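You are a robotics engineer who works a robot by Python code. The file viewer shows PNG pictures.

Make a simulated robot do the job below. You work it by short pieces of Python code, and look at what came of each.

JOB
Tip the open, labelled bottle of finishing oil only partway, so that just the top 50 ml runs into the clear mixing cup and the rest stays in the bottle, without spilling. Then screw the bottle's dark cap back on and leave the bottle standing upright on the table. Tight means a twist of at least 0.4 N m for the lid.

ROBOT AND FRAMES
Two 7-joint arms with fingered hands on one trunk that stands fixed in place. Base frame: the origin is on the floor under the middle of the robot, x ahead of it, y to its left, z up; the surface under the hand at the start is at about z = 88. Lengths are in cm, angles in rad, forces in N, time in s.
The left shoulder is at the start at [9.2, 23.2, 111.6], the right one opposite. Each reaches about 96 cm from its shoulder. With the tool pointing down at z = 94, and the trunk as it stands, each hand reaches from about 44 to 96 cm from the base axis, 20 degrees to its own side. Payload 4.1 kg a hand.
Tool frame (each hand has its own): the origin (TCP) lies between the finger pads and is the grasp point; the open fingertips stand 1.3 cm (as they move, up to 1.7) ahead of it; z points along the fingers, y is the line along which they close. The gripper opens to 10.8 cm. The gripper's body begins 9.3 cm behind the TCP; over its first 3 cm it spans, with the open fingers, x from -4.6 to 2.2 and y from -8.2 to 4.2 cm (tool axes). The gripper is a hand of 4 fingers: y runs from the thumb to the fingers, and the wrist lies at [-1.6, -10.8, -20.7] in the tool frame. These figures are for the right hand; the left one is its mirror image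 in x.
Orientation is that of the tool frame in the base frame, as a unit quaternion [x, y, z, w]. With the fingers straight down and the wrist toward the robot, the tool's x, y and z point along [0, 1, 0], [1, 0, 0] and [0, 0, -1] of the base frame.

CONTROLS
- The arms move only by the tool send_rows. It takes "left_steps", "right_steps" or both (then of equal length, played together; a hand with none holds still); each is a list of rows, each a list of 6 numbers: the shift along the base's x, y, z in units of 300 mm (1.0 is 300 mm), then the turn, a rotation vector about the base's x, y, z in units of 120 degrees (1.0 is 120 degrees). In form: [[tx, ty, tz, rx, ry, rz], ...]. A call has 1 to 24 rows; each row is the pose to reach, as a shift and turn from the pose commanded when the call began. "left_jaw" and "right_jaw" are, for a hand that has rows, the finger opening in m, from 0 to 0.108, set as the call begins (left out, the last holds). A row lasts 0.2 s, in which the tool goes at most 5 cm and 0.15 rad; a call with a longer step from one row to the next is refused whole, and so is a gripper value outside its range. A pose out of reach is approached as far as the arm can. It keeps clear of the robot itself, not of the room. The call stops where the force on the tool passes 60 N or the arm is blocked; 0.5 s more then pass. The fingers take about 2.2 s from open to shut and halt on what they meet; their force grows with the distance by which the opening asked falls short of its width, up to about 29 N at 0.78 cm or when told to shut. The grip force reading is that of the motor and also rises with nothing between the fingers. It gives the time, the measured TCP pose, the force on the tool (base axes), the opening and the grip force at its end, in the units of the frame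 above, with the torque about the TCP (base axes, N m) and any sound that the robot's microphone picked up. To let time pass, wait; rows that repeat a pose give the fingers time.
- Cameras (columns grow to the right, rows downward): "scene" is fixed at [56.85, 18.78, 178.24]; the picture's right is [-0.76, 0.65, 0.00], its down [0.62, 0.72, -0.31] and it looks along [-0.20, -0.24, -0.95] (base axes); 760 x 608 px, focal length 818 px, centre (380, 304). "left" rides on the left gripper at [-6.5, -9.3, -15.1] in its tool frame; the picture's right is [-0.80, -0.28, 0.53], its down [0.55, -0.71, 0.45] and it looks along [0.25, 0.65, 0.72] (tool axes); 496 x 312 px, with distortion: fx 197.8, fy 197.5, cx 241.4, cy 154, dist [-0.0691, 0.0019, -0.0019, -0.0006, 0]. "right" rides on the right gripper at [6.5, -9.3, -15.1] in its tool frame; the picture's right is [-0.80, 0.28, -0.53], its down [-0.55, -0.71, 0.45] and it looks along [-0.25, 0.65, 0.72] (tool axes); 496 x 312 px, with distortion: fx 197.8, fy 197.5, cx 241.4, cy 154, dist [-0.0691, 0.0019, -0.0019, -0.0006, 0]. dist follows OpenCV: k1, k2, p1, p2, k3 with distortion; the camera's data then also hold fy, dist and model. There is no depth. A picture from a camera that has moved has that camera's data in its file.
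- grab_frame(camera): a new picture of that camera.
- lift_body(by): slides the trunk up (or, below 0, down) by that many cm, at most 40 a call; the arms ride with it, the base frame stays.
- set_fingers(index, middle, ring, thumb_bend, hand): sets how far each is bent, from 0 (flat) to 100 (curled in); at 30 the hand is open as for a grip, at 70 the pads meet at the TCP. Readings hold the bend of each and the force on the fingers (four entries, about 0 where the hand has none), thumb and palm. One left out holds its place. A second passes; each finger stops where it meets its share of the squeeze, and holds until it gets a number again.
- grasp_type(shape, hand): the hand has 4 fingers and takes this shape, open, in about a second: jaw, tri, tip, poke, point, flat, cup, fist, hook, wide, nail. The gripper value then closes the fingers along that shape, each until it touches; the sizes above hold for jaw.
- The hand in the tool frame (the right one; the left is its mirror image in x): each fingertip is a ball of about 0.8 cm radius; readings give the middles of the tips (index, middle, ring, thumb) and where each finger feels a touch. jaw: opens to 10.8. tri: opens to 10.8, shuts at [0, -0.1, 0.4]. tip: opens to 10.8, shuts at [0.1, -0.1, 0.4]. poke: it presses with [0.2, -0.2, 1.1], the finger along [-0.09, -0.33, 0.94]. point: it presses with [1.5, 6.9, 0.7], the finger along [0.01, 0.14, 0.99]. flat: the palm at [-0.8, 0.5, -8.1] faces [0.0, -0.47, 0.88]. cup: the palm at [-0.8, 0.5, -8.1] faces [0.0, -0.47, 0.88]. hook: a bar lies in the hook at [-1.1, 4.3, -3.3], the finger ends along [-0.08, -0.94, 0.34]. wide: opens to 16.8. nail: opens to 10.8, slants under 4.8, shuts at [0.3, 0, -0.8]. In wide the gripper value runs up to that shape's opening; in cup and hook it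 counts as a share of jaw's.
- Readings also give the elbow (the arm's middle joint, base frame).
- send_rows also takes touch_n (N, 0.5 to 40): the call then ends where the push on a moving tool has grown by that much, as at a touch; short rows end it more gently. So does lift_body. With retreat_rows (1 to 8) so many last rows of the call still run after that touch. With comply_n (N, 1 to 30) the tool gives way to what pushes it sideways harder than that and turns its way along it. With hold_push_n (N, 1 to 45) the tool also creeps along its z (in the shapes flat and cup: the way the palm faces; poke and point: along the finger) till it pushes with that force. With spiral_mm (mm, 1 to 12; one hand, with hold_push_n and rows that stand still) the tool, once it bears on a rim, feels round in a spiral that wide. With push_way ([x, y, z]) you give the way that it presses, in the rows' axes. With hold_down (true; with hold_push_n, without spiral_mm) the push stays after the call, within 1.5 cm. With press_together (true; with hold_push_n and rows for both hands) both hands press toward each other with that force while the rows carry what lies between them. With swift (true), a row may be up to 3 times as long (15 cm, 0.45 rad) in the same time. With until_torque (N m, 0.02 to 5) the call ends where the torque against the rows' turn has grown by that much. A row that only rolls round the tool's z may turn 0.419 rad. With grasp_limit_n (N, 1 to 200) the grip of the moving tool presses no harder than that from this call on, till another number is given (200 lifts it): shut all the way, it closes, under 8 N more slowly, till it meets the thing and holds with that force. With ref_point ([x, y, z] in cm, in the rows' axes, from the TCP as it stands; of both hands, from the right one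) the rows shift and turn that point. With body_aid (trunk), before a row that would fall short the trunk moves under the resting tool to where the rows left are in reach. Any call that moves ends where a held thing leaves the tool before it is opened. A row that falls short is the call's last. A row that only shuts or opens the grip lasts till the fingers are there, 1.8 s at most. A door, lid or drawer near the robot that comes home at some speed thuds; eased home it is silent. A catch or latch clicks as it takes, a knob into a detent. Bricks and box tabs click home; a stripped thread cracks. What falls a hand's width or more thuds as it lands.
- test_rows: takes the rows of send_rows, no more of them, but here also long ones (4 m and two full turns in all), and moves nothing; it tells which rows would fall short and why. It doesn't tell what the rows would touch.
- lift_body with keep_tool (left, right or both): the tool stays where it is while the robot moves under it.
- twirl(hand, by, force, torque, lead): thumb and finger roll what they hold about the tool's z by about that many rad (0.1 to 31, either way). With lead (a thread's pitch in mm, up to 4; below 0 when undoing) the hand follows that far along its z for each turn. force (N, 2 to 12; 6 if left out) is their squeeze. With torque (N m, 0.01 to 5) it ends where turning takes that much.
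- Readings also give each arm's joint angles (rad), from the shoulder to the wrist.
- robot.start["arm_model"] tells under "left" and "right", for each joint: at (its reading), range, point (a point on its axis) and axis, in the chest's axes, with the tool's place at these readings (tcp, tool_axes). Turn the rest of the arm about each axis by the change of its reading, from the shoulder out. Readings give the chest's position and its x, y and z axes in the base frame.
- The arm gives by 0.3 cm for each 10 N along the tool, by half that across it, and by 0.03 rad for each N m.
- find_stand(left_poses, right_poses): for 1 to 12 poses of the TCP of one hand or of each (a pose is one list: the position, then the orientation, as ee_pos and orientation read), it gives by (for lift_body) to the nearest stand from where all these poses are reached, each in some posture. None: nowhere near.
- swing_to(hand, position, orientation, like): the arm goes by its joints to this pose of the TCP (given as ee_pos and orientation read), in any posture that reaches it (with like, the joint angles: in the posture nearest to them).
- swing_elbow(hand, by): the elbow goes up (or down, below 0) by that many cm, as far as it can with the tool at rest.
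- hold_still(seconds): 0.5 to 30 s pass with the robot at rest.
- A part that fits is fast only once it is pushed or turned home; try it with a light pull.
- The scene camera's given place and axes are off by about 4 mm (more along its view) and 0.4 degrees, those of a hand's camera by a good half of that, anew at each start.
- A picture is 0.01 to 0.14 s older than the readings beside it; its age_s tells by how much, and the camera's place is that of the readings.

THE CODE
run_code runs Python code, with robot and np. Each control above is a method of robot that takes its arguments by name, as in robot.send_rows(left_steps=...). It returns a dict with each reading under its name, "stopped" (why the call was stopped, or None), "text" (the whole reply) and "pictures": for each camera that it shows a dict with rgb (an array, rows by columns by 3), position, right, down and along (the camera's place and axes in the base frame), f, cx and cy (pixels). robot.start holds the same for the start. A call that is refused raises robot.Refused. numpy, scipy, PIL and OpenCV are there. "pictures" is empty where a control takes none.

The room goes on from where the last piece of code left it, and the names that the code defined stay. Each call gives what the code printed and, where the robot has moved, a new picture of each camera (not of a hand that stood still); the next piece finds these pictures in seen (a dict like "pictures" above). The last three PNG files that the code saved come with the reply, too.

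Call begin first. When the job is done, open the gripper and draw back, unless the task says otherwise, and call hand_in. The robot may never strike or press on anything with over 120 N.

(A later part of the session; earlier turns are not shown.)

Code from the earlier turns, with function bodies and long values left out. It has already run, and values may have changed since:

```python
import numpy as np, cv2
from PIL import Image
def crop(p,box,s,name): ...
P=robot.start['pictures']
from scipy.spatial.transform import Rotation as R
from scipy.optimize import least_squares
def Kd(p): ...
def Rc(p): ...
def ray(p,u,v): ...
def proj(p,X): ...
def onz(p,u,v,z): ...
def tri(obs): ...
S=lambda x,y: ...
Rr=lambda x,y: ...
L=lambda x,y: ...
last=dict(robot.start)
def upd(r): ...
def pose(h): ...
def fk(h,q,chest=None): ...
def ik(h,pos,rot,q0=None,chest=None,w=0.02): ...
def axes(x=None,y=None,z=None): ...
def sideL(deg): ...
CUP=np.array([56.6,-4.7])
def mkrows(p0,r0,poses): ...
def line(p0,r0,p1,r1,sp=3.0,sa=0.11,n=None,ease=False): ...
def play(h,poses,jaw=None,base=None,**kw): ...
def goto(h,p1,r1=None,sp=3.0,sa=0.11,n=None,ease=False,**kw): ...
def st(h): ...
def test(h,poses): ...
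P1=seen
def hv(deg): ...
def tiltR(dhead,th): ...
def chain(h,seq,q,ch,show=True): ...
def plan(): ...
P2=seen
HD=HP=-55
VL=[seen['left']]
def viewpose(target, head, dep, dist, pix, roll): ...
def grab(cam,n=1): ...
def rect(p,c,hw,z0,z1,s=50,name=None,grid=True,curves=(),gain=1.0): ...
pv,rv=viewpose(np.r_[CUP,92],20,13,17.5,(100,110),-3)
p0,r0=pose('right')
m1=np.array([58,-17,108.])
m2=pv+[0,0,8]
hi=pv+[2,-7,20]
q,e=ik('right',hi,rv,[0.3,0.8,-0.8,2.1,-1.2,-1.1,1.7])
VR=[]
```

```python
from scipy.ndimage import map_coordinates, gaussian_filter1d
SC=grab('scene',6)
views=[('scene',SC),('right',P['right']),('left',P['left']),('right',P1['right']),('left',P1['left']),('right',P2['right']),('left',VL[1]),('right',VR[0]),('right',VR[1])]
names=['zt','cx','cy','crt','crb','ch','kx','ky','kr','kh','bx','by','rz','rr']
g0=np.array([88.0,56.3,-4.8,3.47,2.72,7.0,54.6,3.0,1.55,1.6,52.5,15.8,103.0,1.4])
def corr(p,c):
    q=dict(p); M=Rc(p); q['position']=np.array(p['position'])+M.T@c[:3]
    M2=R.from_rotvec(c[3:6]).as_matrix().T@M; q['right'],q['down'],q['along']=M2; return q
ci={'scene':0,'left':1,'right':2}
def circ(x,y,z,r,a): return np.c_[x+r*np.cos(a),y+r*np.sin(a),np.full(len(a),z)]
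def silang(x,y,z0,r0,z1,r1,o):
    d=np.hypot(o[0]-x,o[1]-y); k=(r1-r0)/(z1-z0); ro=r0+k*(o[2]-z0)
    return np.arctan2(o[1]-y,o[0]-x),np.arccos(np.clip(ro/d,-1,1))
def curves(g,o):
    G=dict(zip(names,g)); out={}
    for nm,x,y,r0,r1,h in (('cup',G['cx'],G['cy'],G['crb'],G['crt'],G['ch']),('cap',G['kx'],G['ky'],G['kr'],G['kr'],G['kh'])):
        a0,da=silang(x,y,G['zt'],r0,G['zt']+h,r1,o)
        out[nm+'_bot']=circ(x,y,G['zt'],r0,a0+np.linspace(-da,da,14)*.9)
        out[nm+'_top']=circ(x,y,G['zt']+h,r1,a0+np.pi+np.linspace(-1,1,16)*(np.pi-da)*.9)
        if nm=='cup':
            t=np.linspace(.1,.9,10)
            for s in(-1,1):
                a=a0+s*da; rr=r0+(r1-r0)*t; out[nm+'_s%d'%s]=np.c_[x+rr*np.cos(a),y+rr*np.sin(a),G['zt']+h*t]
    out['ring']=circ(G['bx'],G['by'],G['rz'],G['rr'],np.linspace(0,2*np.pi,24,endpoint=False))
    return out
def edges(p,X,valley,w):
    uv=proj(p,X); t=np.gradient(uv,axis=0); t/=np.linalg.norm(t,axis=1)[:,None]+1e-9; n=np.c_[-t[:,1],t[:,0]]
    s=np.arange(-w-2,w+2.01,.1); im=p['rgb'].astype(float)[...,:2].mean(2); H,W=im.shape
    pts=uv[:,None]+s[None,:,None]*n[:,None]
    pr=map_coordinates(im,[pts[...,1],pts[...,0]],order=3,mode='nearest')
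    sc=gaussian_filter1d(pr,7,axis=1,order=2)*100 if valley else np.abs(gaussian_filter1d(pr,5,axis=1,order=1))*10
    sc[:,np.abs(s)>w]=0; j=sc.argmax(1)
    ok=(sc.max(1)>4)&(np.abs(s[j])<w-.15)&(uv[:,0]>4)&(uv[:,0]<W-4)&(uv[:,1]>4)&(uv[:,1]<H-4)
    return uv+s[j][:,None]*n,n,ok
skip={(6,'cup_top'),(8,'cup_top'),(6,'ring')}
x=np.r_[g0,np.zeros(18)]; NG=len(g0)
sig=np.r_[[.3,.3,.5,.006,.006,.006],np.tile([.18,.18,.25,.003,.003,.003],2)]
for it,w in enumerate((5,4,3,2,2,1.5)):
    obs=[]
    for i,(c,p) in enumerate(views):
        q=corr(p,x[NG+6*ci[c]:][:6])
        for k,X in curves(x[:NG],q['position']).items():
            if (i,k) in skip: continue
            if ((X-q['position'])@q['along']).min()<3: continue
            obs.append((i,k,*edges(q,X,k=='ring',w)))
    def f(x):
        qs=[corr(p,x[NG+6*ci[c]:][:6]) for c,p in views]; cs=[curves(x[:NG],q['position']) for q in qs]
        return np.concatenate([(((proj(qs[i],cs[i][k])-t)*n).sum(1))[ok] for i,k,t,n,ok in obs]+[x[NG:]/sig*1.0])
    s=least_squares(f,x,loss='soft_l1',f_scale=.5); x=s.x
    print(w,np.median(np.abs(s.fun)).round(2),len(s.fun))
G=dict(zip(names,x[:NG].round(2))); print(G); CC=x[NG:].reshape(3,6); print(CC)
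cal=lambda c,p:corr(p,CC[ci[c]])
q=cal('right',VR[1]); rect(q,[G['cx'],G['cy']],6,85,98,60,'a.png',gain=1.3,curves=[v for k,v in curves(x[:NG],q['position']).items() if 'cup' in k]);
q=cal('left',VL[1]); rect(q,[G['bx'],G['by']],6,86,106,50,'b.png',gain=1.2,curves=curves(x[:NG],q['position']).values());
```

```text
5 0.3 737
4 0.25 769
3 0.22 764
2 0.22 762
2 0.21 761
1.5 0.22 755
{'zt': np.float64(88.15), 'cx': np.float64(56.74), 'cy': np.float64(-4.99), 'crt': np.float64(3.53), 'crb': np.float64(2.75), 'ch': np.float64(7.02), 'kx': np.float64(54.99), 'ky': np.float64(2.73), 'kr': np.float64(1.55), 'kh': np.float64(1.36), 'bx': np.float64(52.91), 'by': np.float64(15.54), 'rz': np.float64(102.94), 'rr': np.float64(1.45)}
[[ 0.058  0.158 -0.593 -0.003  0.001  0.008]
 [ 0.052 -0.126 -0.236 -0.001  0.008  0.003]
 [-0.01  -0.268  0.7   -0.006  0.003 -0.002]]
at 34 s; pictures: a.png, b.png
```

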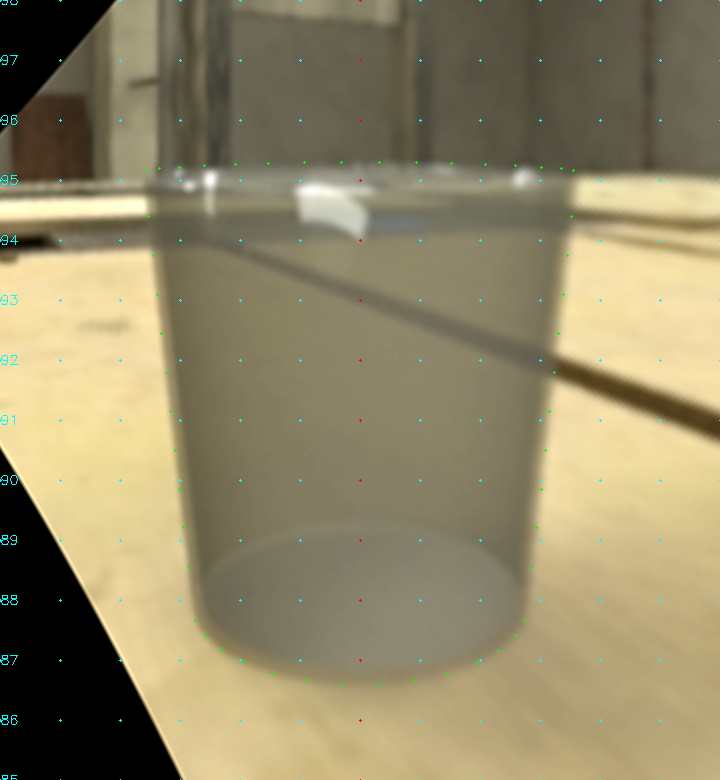

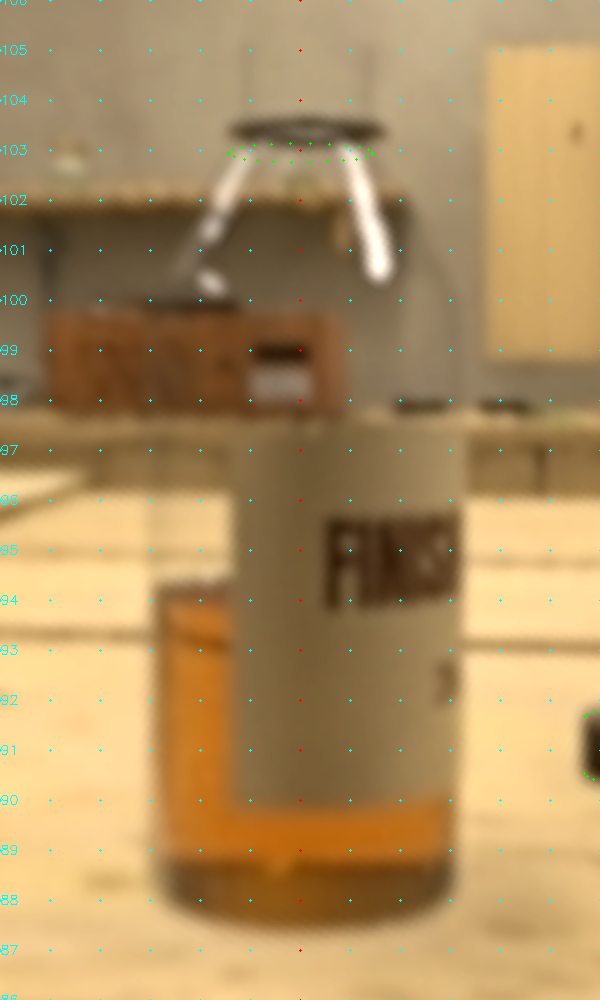

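```python
B=np.array([52.7,15.6]); CUP=np.array([56.6,-4.9]); ZG=95.3
r=goto('left',np.r_[B,ZG]-hv(HD)*14,sideL(HD),sp=2)
r=goto('left',np.r_[B,ZG]-hv(HD)*6.5,sideL(HD),sp=1.5); st('left')
for t in (5,5,5,20,20):
    r=upd(robot.hold_still(seconds=t)); print(t,r['left_wrist_force'],r['left_ft_torque'],r['right_wrist_force'])
print(r['text'][:900])
VL.append(grab('left',6))
rect(VL[-1],B,6,86,106,50,'a.png',gain=1.2);
```

```text
left {'ee_pos': [49.06, 20.76, 95.35], 'orientation': [0.327, 0.626, -0.326, 0.629], 'wrist_force': [0.6, 0.5, -0.6], 'ft_torque': [0.01, -0.01, -0.01], 'opening': 10.78, 'gripper_force': 0.1, 'shape': 'jaw', 'bend': [30.0, 30.0, 30.0, 30.0], 'finger forces': [0.1, 0.1, 0.0, 0.0, 0.0, 0.1], 'fingertips': [[-0.91, 6.08, 0.36], [1.02, 6.19, 0.43], [2.87, 6.16, -0.03], [0.7, -6.11, 0.16]], 'joint angles': [-0.342, 0.456, -0.187, 1.99, 2.22, -0.079, -0.279], 'elbow': [-3.46, 39.96, 103.58]} t 36.1
5 [1.0, -0.3, -0.3] [-0.03, -0.01, -0.03] [0.5, 0.1, -0.8]
5 [0.1, -1.1, -1.1] [0.04, -0.02, 0.02] [-0.4, 0.6, -0.4]
5 [0.2, 0.3, 0.4] [0.01, 0.02, -0.02] [-0.8, 0.3, -0.1]
20 [0.1, 0.3, 0.3] [-0.02, -0.02, -0.02] [-0.3, -0.5, -0.2]
20 [-1.3, 0.9, -0.1] [-0.03, 0.02, -0.03] [-0.5, -1.4, 0.5]
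clock: 91.1
left_ee_pos: [49.05, 20.75, 95.33]
left_orientation: [0.326, 0.626, -0.326, 0.628]
left_wrist_force: [-1.3, 0.9, -0.1]
left_mean force: [0.03, 0.0, -0.02]
left_ft_torque: [-0.03, 0.02, -0.03]
left_opening: 10.78
left_gripper_force: 0.0
left_shape: jaw
left_bend: [30.0, 30.0, 30.0, 30.0]
left_finger forces: [0.0, 0.0, 0.0, 0.0, 0.0, 0.0]
left_fingertips: [[-0.91, 6.08, 0.36], [1.02, 6.19, 0.43], [2.87, 6.16, -0.03], [0.7, -6.11, 0.16]]
left_joint angles: [-0.342, 0.456, -0.188, 1.99, 2.22, -0.079, -0.279]
left_elbow: [-3.46, 39.96, 103.58]
right_ee_pos: [57.96, -17.28, 93.39]
right_orientation: [0.626, 0.663, 0.247, 0.328]
right_wrist_force: [-0.5, -1.4, 0.5]
right_mean force: [0.0, 0.0, 0.03]
right_ft_torque: [-0.04, -0.02, 0.01]
right_opening: 3.0
right_gripper_force: 0.0
right_shape: jaw
right_bend: [59.0, 59.0, 59.0, 59.0]
right_finger forces: [0.0, 0.1, 0.0, 0.1, 0.0, 0.1
at 91 s; pictures: scene, left, a.png
```

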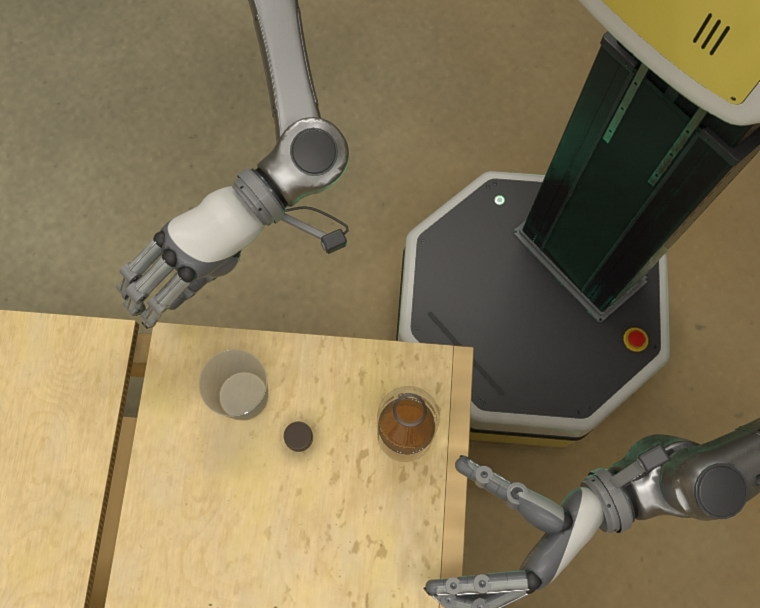

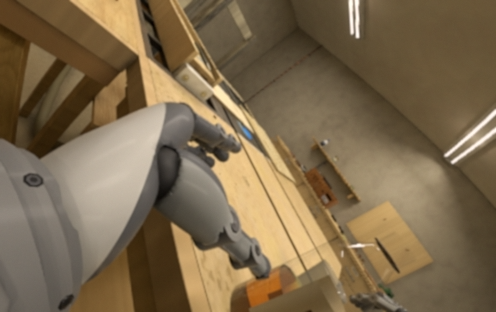

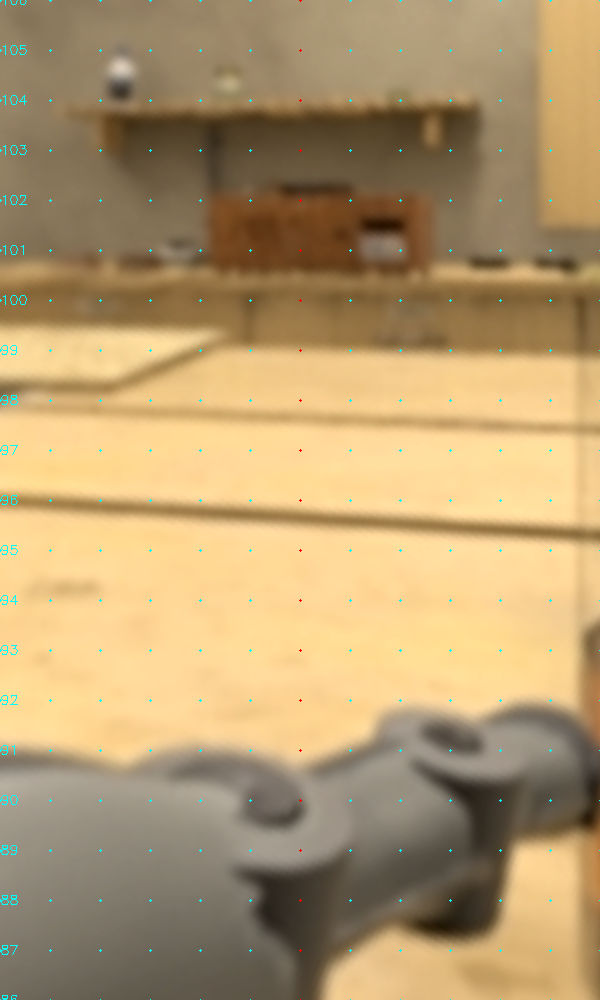

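```python
print(r['text'][900:]); print([k for k in last])
A1=grab('scene',4)
r=upd(robot.hold_still(seconds=4)); print({k:v for k,v in r.items() if 'sound' in k or 'mean' in k})
A2=grab('scene',4)
Image.fromarray(np.hstack([SC['rgb'][300:600,180:520],A1['rgb'][300:600,180:520],A2['rgb'][300:600,180:520]])).resize((1530,450),Image.BICUBIC).save('a.png')
crop(A2,(350,365,470,485),8,'b.png')
Image.fromarray(np.clip(np.abs(A2['rgb'].astype(int)-SC['rgb'])*3,0,255).astype(np.uint8)).save('c.png')
```

```text
]
right_fingertips: [[0.88, 2.2, 0.43], [-0.97, 2.33, 0.42], [-2.7, 2.28, 0.0], [-0.02, -2.23, 0.31]]
right_joint angles: [0.281, 0.705, -1.154, 1.721, -1.108, -1.086, 1.815]
right_elbow: [19.19, -45.76, 107.74]
trunk travel left (down, up): [-87.6, 6.4]
chest position: [0.23, -0.08, 136.93]
chest axes: [[1.0, 0.0, -0.0019], [0.0, 1.0, -0.0001], [0.0019, 0.0001, 1.0]]
['stopped', 'text', 'clock', 'left_ee_pos', 'left_orientation', 'left_wrist_force', 'left_ft_torque', 'left_opening', 'left_gripper_force', 'left_shape', 'left_bend', 'left_finger forces', 'left_fingertips', 'left_joint angles', 'left_elbow', 'right_ee_pos', 'right_orientation', 'right_wrist_force', 'right_ft_torque', 'right_opening', 'right_gripper_force', 'right_shape', 'right_bend', 'right_finger forces', 'right_fingertips', 'right_joint angles', 'right_elbow', 'trunk travel left (down, up)', 'chest position', 'chest axes', 'pictures', 'arm_model', 'left hand out of reach, approached as far as the arm can', "left joints allow a turn about the tool's z of", "right joints allow a turn about the tool's z of", 'left_mean force', 'right_mean force']
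{'left_mean force': [0.05, -0.04, -0.05], 'right_mean force': [-0.08, 0.09, 0.08]}
at 95 s; pictures: scene, a.png, b.png, c.png
```

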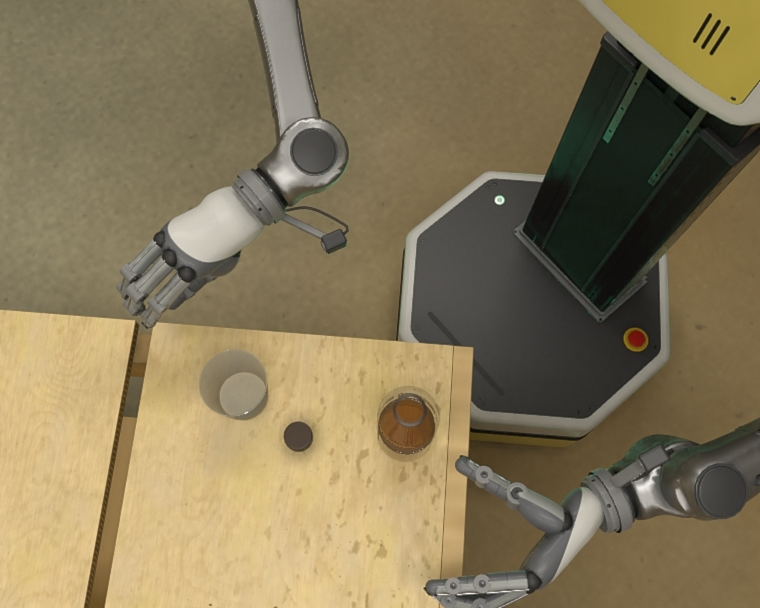

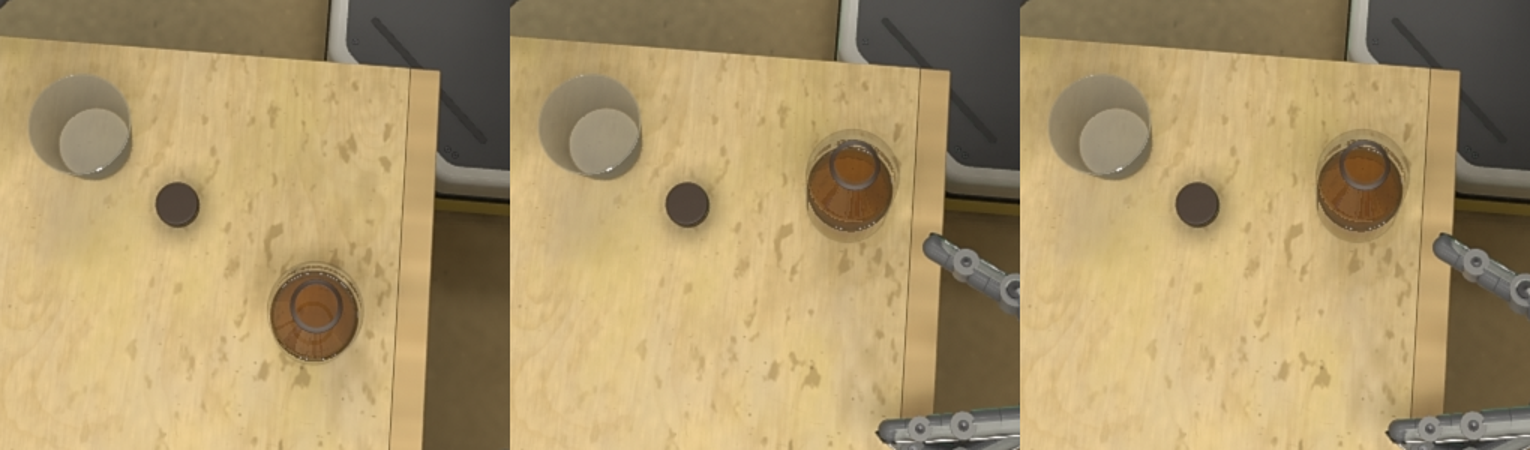

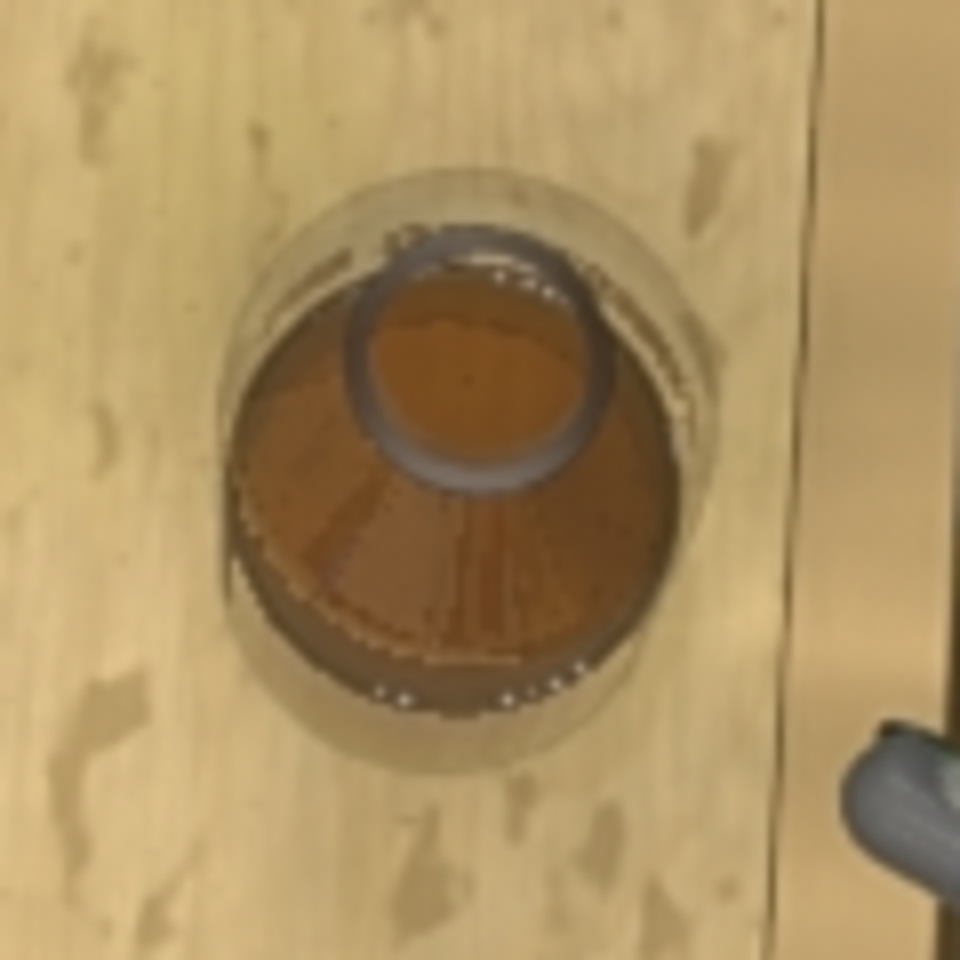

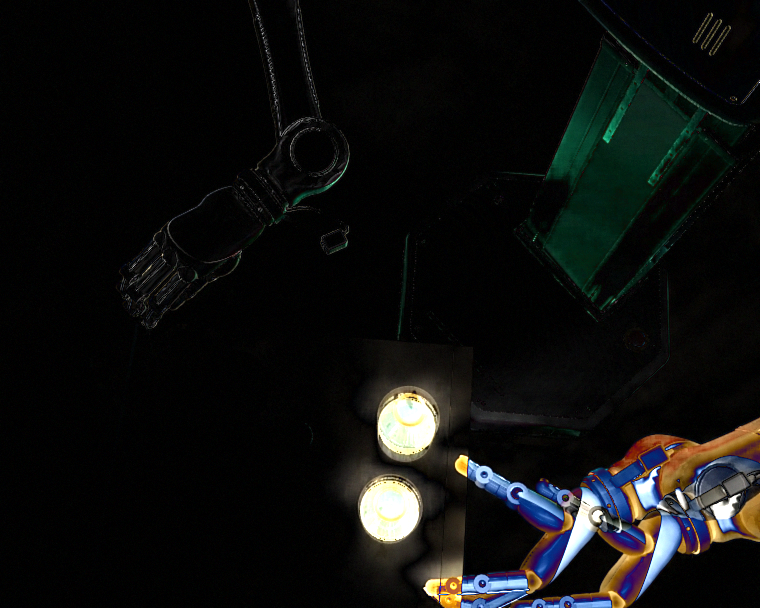

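```python
print(last['left hand out of reach, approached as far as the arm can'])
def findring(p,z,c0,r0=1.45):
    c=np.r_[c0,r0]; a=np.linspace(0,2*np.pi,36,endpoint=False)
    for w in (5,3,2):
        t,n,ok=edges(p,circ(c[0],c[1],z,c[2],a),True,w)
        c=least_squares(lambda c:((proj(p,circ(c[0],c[1],z,c[2],a))-t)*n).sum(1)[ok],c,loss='soft_l1',f_scale=.5).x
    return c
for nm,f_ in (('raw',lambda p:p),('cal',lambda p:cal('scene',p))):
    print(nm,findring(f_(SC),103.1,[52.7,15.6]),findring(f_(A2),103.1,onz(f_(A2),409.7,409.2,103.1)[:2]))
b0=findring(cal('scene',SC),103.1,[52.7,15.6]); b1=findring(cal('scene',A2),103.1,onz(cal('scene',A2),409.7,409.2,103.1)[:2])
B0=B.copy(); B=B0+(b1-b0)[:2]; print(B)
r=goto('left',np.r_[B0,ZG]-hv(HD)*12,sideL(HD),sp=2)
r=goto('left',np.r_[B,ZG]-hv(HD)*12,sideL(HD),sp=2); st('left')
test('left',[(np.r_[B,ZG],sideL(HD)),(np.r_[B,ZG+6],sideL(HD))]+plan()[4:])
VL.append(grab('left',6))
rect(VL[-1],B,6,86,106,50,'a.png',gain=1.2);
```

```text
row 1
raw [52.53  15.147  1.47 ] [45.626  9.806  1.528]
cal [52.907 15.539  1.482] [45.922 10.224  1.536]
[45.715 10.285]
left {'ee_pos': [38.86, 20.1, 95.21], 'orientation': [0.323, 0.628, -0.329, 0.626], 'wrist_force': [0.2, -0.3, 0.6], 'ft_torque': [0.0, -0.06, 0.0], 'opening': 10.78, 'gripper_force': 0.0, 'shape': 'jaw', 'bend': [30.0, 30.0, 30.0, 30.0], 'finger forces': [0.0, 0.0, 0.0, 0.1, 0.0, 0.1], 'fingertips': [[-0.91, 6.08, 0.36], [1.02, 6.19, 0.43], [2.87, 6.16, -0.03], [0.7, -6.11, 0.16]], 'joint angles': [-0.613, 0.347, -0.094, 2.11, 2.251, -0.255, -0.405], 'elbow': [-13.74, 34.84, 106.33], 'mean force': [0.05, -0.04, -0.05]} t 98.4
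every row is in reach
left fingertips at the last pose, as now bent (base frame): [[62.6, 1.1, 104.2], [63.1, 3.0, 104.2], [63.3, 4.8, 104.4], [55.2, 4.5, 94.9]]
at 98 s; pictures: scene, left, a.png
```

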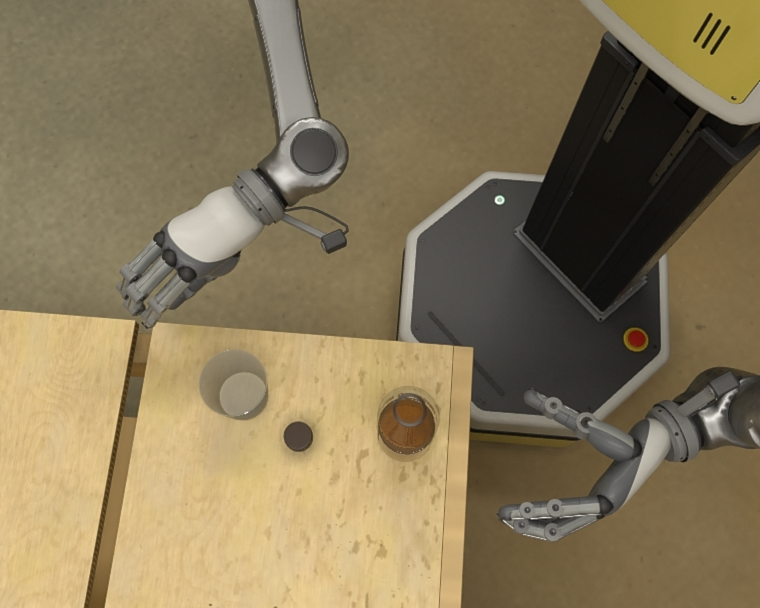

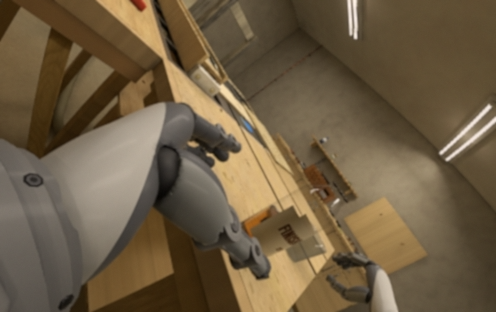

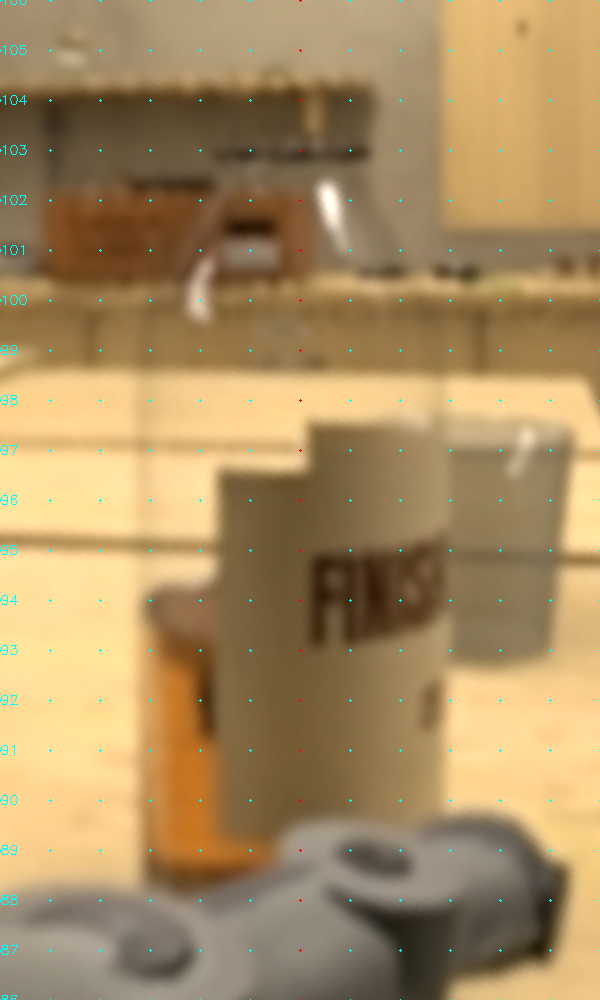

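```python
def bpos():
    p=cal('scene',grab('scene',2)); return findring(p,103.1,b1[:2])
ok=True
for d in (6.5,3,-0.5):
    b=bpos(); print(b)
    if np.linalg.norm(b[:2]-b1[:2])>0.25: ok=False; break
    r=goto('left',np.r_[B,ZG]-hv(HD)*d,sideL(HD),sp=1.0,touch_n=3)
    if r['stopped']: break
st('left'); print(bpos())
crop(grab('scene',3),(320,340,560,540),4,'a.png')
```

```text
[45.921 10.22   1.536]
[45.919 10.225  1.538]
[45.92  10.225  1.54 ]
left {'ee_pos': [45.8, 9.97, 95.39], 'orientation': [0.327, 0.625, -0.326, 0.63], 'wrist_force': [-0.7, -0.8, -0.4], 'ft_torque': [0.03, -0.01, -0.01], 'opening': 10.78, 'gripper_force': 0.1, 'shape': 'jaw', 'bend': [30.0, 30.0, 30.0, 30.0], 'finger forces': [0.1, 0.1, 0.1, 0.1, 0.0, 0.0], 'fingertips': [[-0.91, 6.08, 0.36], [1.02, 6.19, 0.43], [2.87, 6.16, -0.03], [0.7, -6.11, 0.16]], 'joint angles': [-0.387, 0.312, -0.363, 2.063, 2.157, 0.037, -0.426], 'elbow': [-5.56, 34.15, 101.95], 'mean force': [0.05, -0.04, -0.05]} t 105.4
[45.917 10.231  1.548]
at 105 s; pictures: scene, left, a.png
```

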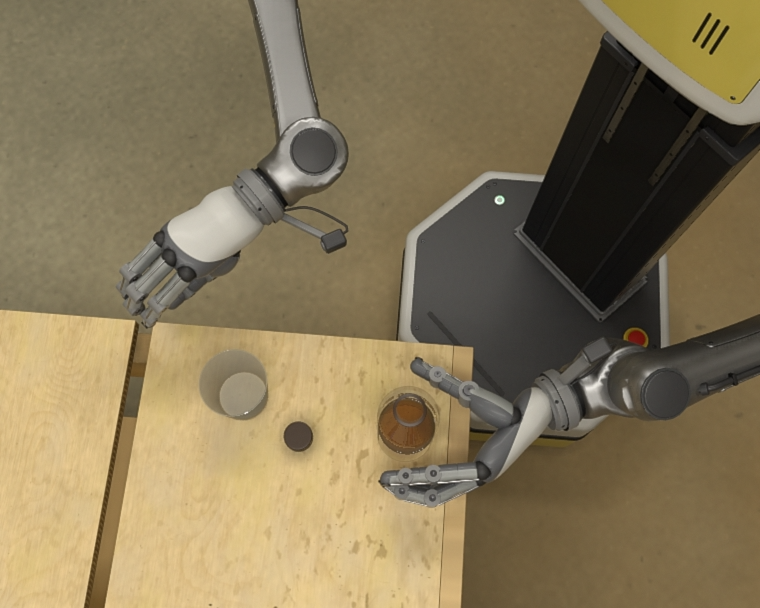

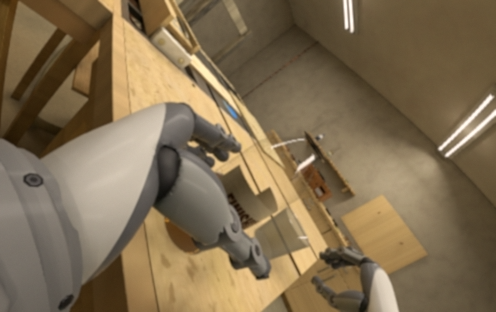

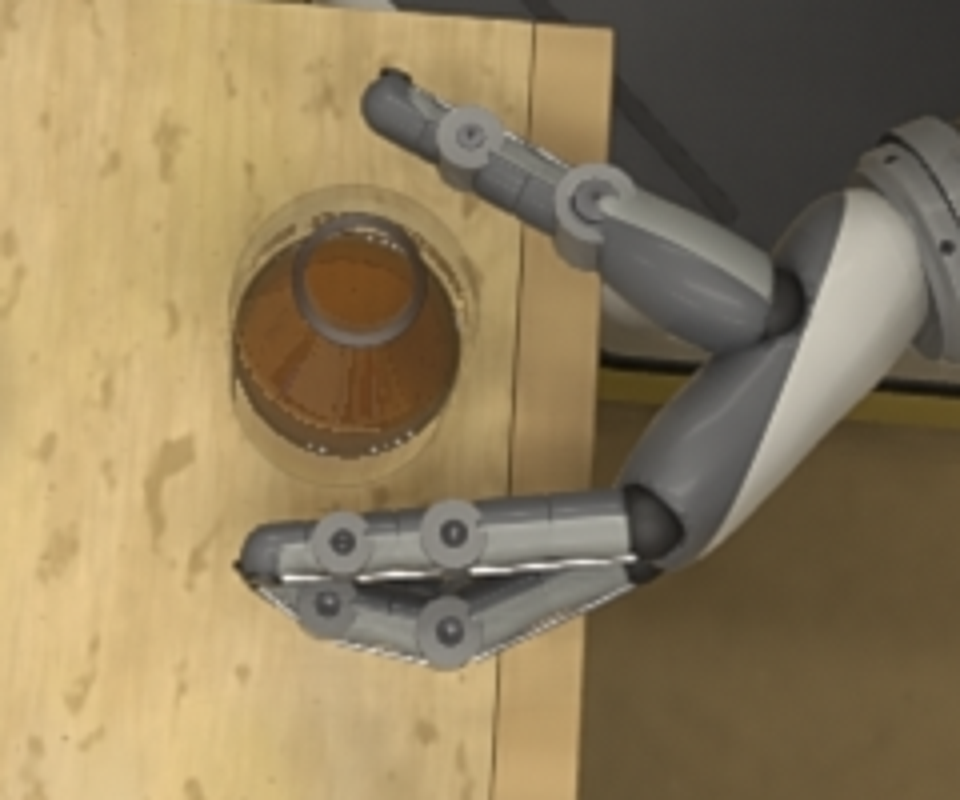

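```python
def still(h,n=1,jaw=None,**kw):
    a={h+'_steps':[[0]*6]*n}
    if jaw is not None: a[h+'_jaw']=jaw
    r=upd(robot.send_rows(**a,**kw))
    if r['stopped']: print('STOPPED',r['stopped'])
    return r
print(bpos())
r=still('left',2,0.075)
r=still('left',6,0.0,grasp_limit_n=5); print(r['text'][:900]); print(bpos())
r=still('left',6,0.0,grasp_limit_n=20); print(r['text'][:900]); print(bpos())
crop(grab('scene',3),(320,340,560,540),4,'a.png')
```

```text
[45.917 10.229  1.546]
clock: 108.7
left_ee_pos: [46.0, 9.81, 95.37]
left_orientation: [0.326, 0.625, -0.326, 0.63]
left_wrist_force: [0.0, -0.4, 0.4]
left_mean force: [0.02, -0.02, 0.0]
left_ft_torque: [-0.03, 0.03, -0.01]
left_opening: 5.56
left_gripper_force: 5.2
left_shape: jaw
left_bend: [50.0, 50.0, 50.0, 50.0]
left_finger forces: [2.1, 1.3, 0.7, 0.1, 4.1, 0.0]
left_fingertips: [[-0.97, 3.48, 0.43], [0.99, 3.45, 0.46], [2.67, 3.49, 0.03], [0.28, -3.68, 0.39]]
left_touch: [[-0.91, 2.72, 0.33], [1.0, 2.76, 0.33], [2.82, 2.94, -0.07], [0.45, -3.26, 0.04]]
left_joint angles: [-0.384, 0.314, -0.365, 2.063, 2.159, 0.042, -0.426]
left_elbow: [-5.42, 34.05, 101.99]
right_ee_pos: [58.03, -17.24, 93.36]
right_orientation: [0.627, 0.662, 0.248, 0.327]
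right_wrist_force: [-0.1, 0.3, 0.1]
right_mean force: [-0.02, 0.04, -0.14]
right_ft_torque: [-0.02, 0.02, -0.02]
right_opening: 3.0
right_gripper_force: 0.0
right_sha
[45.671 10.091  1.538]
clock: 110.4
left_ee_pos: [46.01, 9.81, 95.35]
left_orientation: [0.326, 0.625, -0.326, 0.63]
left_wrist_force: [0.4, -0.2, 0.7]
left_mean force: [-0.2, -0.38, -0.02]
left_ft_torque: [0.02, 0.02, 0.01]
left_opening: 5.16
left_gripper_force: 19.9
left_shape: jaw
left_bend: [51.0, 51.0, 50.0, 53.0]
left_finger forces: [10.4, 6.0, 3.0, 0.0, 18.6, 0.0]
left_fingertips: [[-0.86, 3.36, 0.48], [0.88, 3.39, 0.45], [2.67, 3.49, 0.03], [0.26, -3.47, 0.2]]
left_touch: [[-0.92, 2.89, 0.3], [0.82, 2.92, 0.25], [2.73, 2.84, -0.13], [0.19, -3.07, -0.02]]
left_joint angles: [-0.384, 0.314, -0.365, 2.063, 2.157, 0.04, -0.426]
left_elbow: [-5.48, 34.21, 102.07]
right_ee_pos: [58.03, -17.24, 93.36]
right_orientation: [0.626, 0.663, 0.247, 0.327]
right_wrist_force: [-0.1, 1.1, 1.1]
right_mean force: [0.05, 0.02, 0.26]
right_ft_torque: [0.04, 0.0, 0.0]
right_opening: 3.0
right_gripper_force: 0.1
right_shape:
[45.646 10.232  1.554]
at 110 s; pictures: scene, left, a.png
```

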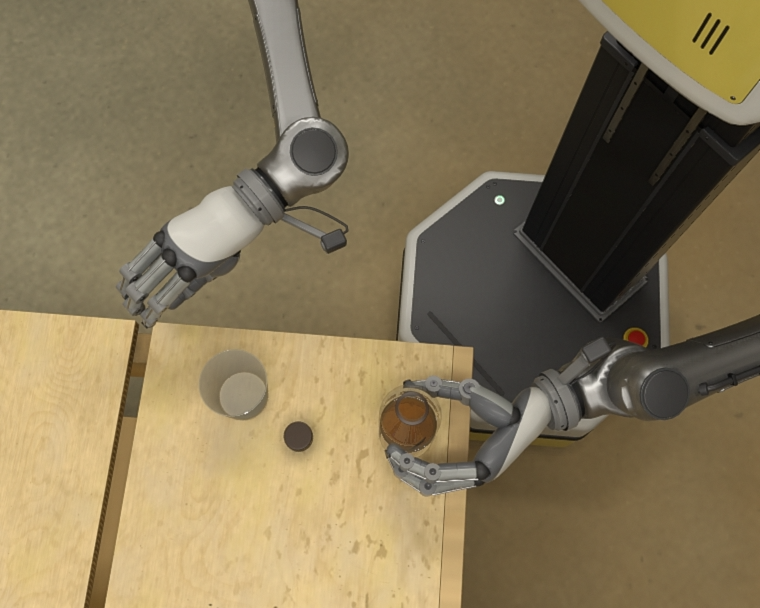

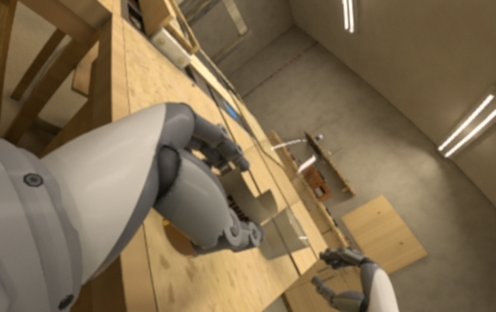

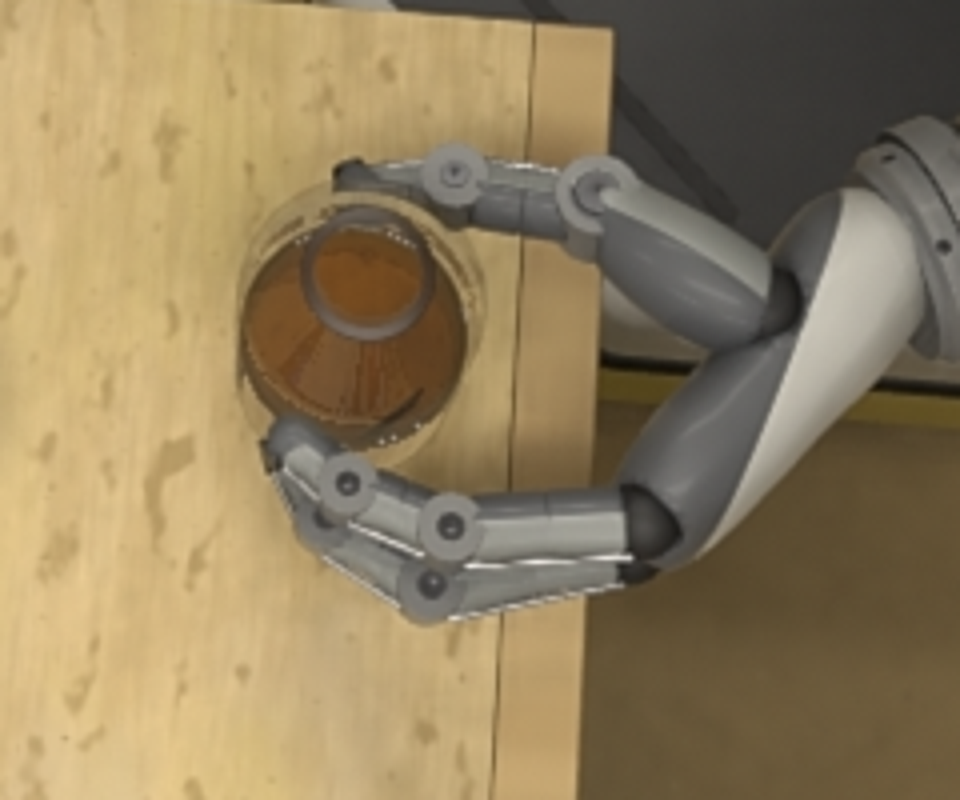

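```python
pg,rg=pose('left'); print(pg)
r=goto('left',pg+[0,0,4],rg,sp=0.6,ease=True)
W0=[]
for i in range(3):
    r=upd(robot.hold_still(seconds=30)); W0.append(r['left_mean force']); print(r['left_mean force'],r['right_mean force'],r['left_finger forces'],r['left_touch'])
st('left')
VL.append(grab('left',6))
rect(VL[-1],[45.6,10.3],6,90,111,45,'a.png',gain=1.2);
crop(grab('scene',3),(320,340,560,540),4,'b.png')
```

```text
[46.01  9.81 95.35]
[0.02, 0.01, -1.82] [-0.01, -0.01, 0.04] [10.2, 6.3, 3.2, 0.0, 18.5, 0.0] [[-0.93, 2.89, 0.26], [0.84, 2.79, 0.26], [2.75, 2.85, -0.06], [0.33, -3.17, -0.1]]
[0.02, 0.03, -1.85] [0.07, -0.01, 0.0] [10.2, 5.3, 3.3, 0.0, 17.8, 0.1] [[-0.98, 2.81, 0.3], [0.92, 2.83, 0.29], [2.77, 2.78, -0.04], [0.27, -3.22, -0.07]]
[0.01, 0.0, -1.88] [-0.01, -0.01, -0.03] [10.3, 6.3, 2.7, 0.0, 18.1, 0.0] [[-0.9, 2.74, 0.34], [0.92, 2.8, 0.29], [2.85, 2.83, -0.11], [0.27, -3.26, -0.1]]
left {'ee_pos': [46.0, 9.97, 99.45], 'orientation': [0.329, 0.624, -0.329, 0.628], 'wrist_force': [-0.3, 0.3, -2.1], 'ft_torque': [0.01, -0.02, -0.02], 'opening': 5.06, 'gripper_force': 20.1, 'shape': 'jaw', 'bend': [52.0, 52.0, 51.0, 55.0], 'finger forces': [10.3, 6.3, 2.7, 0.0, 18.1, 0.0], 'fingertips': [[-0.9, 3.16, 0.4], [0.86, 3.37, 0.46], [2.76, 3.42, 0.1], [0.33, -3.64, 0.29]], 'joint angles': [-0.333, 0.447, -0.428, 2.176, 2.335, 0.199, -0.513], 'elbow': [-3.27, 38.88, 102.98], 'mean force': [0.01, 0.0, -1.88], 'touch': [[-0.9, 2.74, 0.34], [0.92, 2.8, 0.29], [2.85, 2.83, -0.11], [0.27, -3.26, -0.1]]} t 203.1
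at 203 s; pictures: scene, left, a.png, b.png
```

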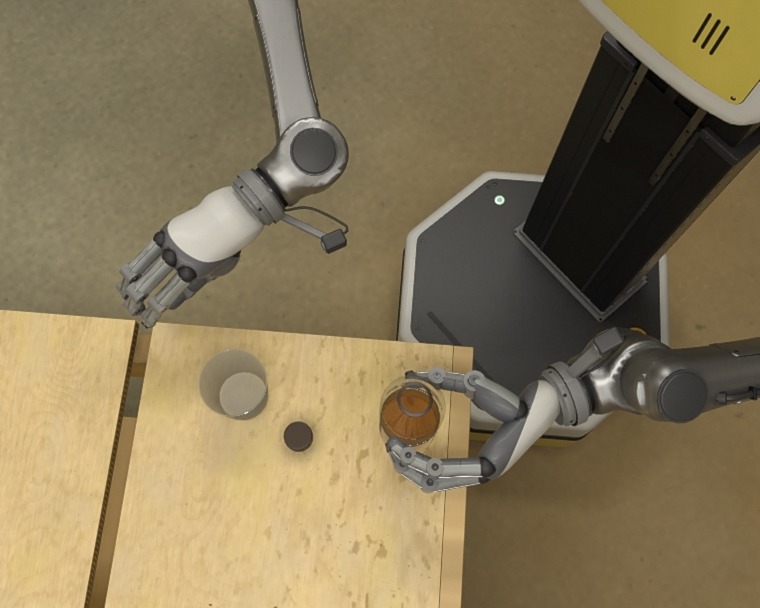

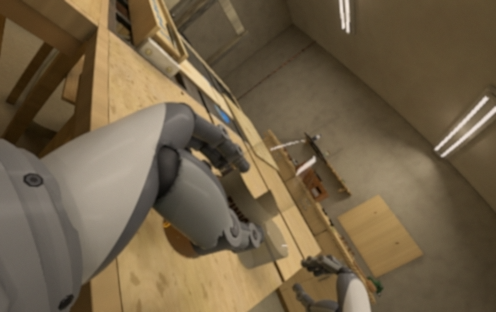

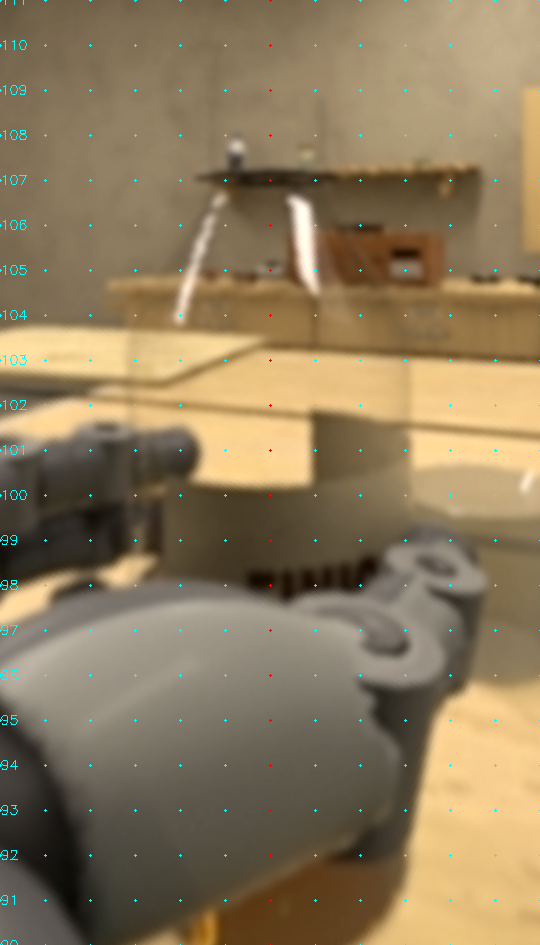

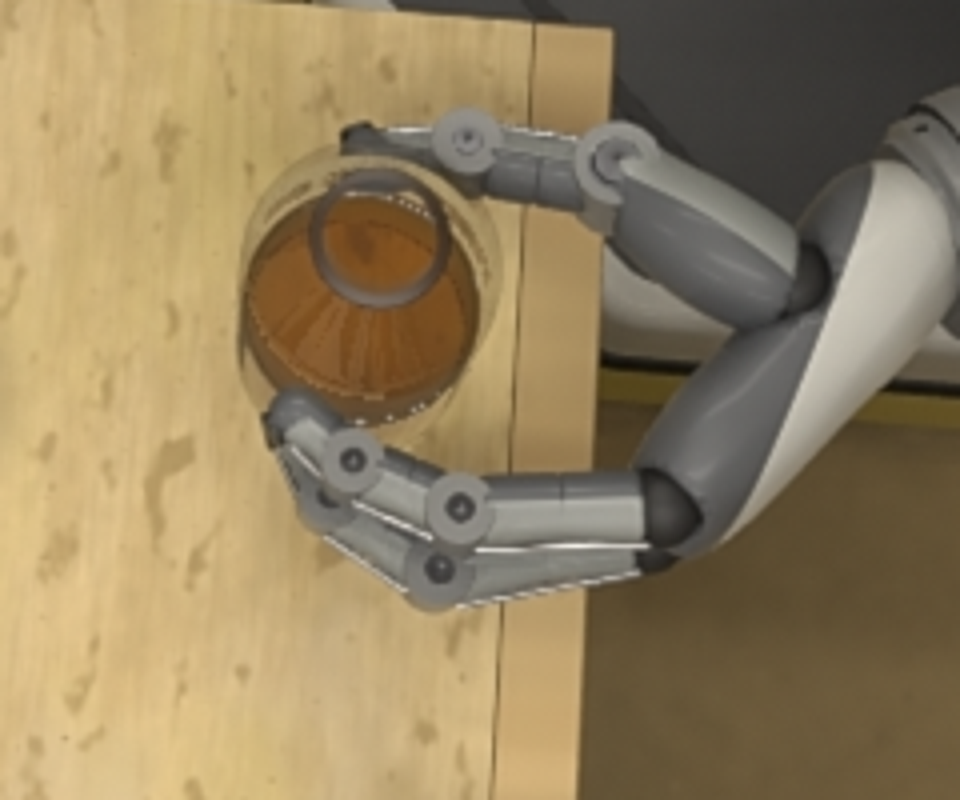

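```python
hs=np.arange(0.2,16.5,0.02)+.01
def rin(h): return np.interp(h,[0,11.0,12,13,14,14.8,16.5],[2.93,2.93,2.72,2.2,1.6,1.12,1.12])
def held(th):
    t=np.radians(th); r_=rin(hs); u=(1.12*np.sin(t)-(16.5-hs)*np.cos(t))/np.sin(t)
    c=np.clip(u/r_,-1,1); return (r_**2*(np.arccos(c)-c*np.sqrt(1-c*c))).sum()*.02
print('V0',np.pi*2.93**2*5.7,[(t,round(held(t))) for t in (70,75,78,80,81,82,83,84,85,86,87,88,90)])
MT=np.array([-9.3,-0.17,-0.5])  # mouth centre in tool
DH=-105; HP=-55
def pourpose(th,lipz,back=0.5,side=0.0):
    T=tiltR(DH,th); rot=T*sideL(HP)
    Lp=np.r_[CUP,lipz]-hv(DH)*back+hv(DH+90)*side
    M=Lp-T.apply(hv(DH))*1.12
    return M-rot.apply(MT),rot
r=upd(robot.swing_elbow(hand='left',by=6)); st('left')
way=[(pg+[0,0,7],sideL(HP)),pourpose(20,110,6),pourpose(45,105.5,2),pourpose(60,102,1),pourpose(70,99.6,.5),pourpose(78,98,.5),pourpose(92,97.7,.5)]
for w in way: print(w[0].round(1))
test('left',way)
chain('left',[('now',*pose('left'))]+[(i,*s) for i,s in enumerate(way)],np.array(last['left_joint angles']),None);
```

```text
V0 153.7304749992772 [(70, 307), (75, 274), (78, 243), (80, 218), (81, 205), (82, 192), (83, 179), (84, 166), (85, 153), (86, 140), (87, 127), (88, 114), (90, 89)]
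left {'ee_pos': [45.94, 10.09, 99.49], 'orientation': [0.327, 0.624, -0.329, 0.629], 'wrist_force': [0.4, -0.9, -2.1], 'ft_torque': [0.0, -0.01, -0.04], 'opening': 5.06, 'gripper_force': 20.3, 'shape': 'jaw', 'bend': [52.0, 52.0, 51.0, 55.0], 'finger forces': [10.3, 5.7, 3.3, 0.0, 18.2, 0.0], 'fingertips': [[-0.9, 3.16, 0.4], [1.01, 3.3, 0.36], [2.78, 3.34, 0.02], [0.33, -3.64, 0.29]], 'joint angles': [0.033, 0.806, -1.002, 2.229, 1.944, 0.82, 0.07], 'elbow': [9.92, 49.74, 108.36], 'mean force': [0.01, 0.0, -1.88], 'touch': [[-0.91, 2.71, 0.32], [1.03, 2.69, 0.2], [2.81, 2.75, -0.06], [0.38, -3.15, -0.1]]} t 204.4
[ 46.    9.8 102.4]
[ 59.7   4.7 101.6]
[59.5  3.9 99.6]
[59.5  4.2 98.2]
[59.5  4.2 97.3]
[59.6  4.4 97. ]
[59.6  4.4 99. ]
every row is in reach
left fingertips at the last pose, as now bent (base frame): [[61.7, 2.7, 101.0], [62.2, 4.5, 101.2], [62.4, 6.3, 101.5], [57.7, 5.2, 95.9]]
   now [ 0.03  0.81 -1.    2.22  1.95  0.82  0.08] 0.0 el [ 10.  50. 109.] wr [25. 21. 98.]
   0 [ 0.06  0.84 -0.99  2.31  2.06  0.86 -0.01] 0.0 el [ 11.  50. 110.] wr [ 25.  21. 101.]
   1 [ 0.43  0.72 -1.03  2.03  2.33  0.87 -0.37] 0.0 el [ 25.  46. 110.] wr [ 39.  16. 102.]
   2 [ 0.53  0.72 -1.15  2.03  2.35  0.99 -0.76] 0.0 el [ 28.  45. 112.] wr [ 39.  14. 102.]
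   3 [ 0.58  0.72 -1.22  2.02  2.36  1.05 -0.99] 0.0 el [ 29.  45. 113.] wr [ 39.  14. 102.]
   4 [ 0.61  0.71 -1.26  2.02  2.36  1.09 -1.14] 0.0 el [ 30.  44. 113.] wr [ 38.  13. 101.]
   5 [ 0.64  0.71 -1.3   2.02  2.37  1.13 -1.27] 0.0 el [ 31.  44. 114.] wr [ 38.  13. 102.]
   6 [ 0.72  0.71 -1.34  2.07  2.43  1.22 -1.53] 0.0 el [ 33.  43. 116.] wr [ 38.  12. 104.]
at 204 s; pictures: scene
```

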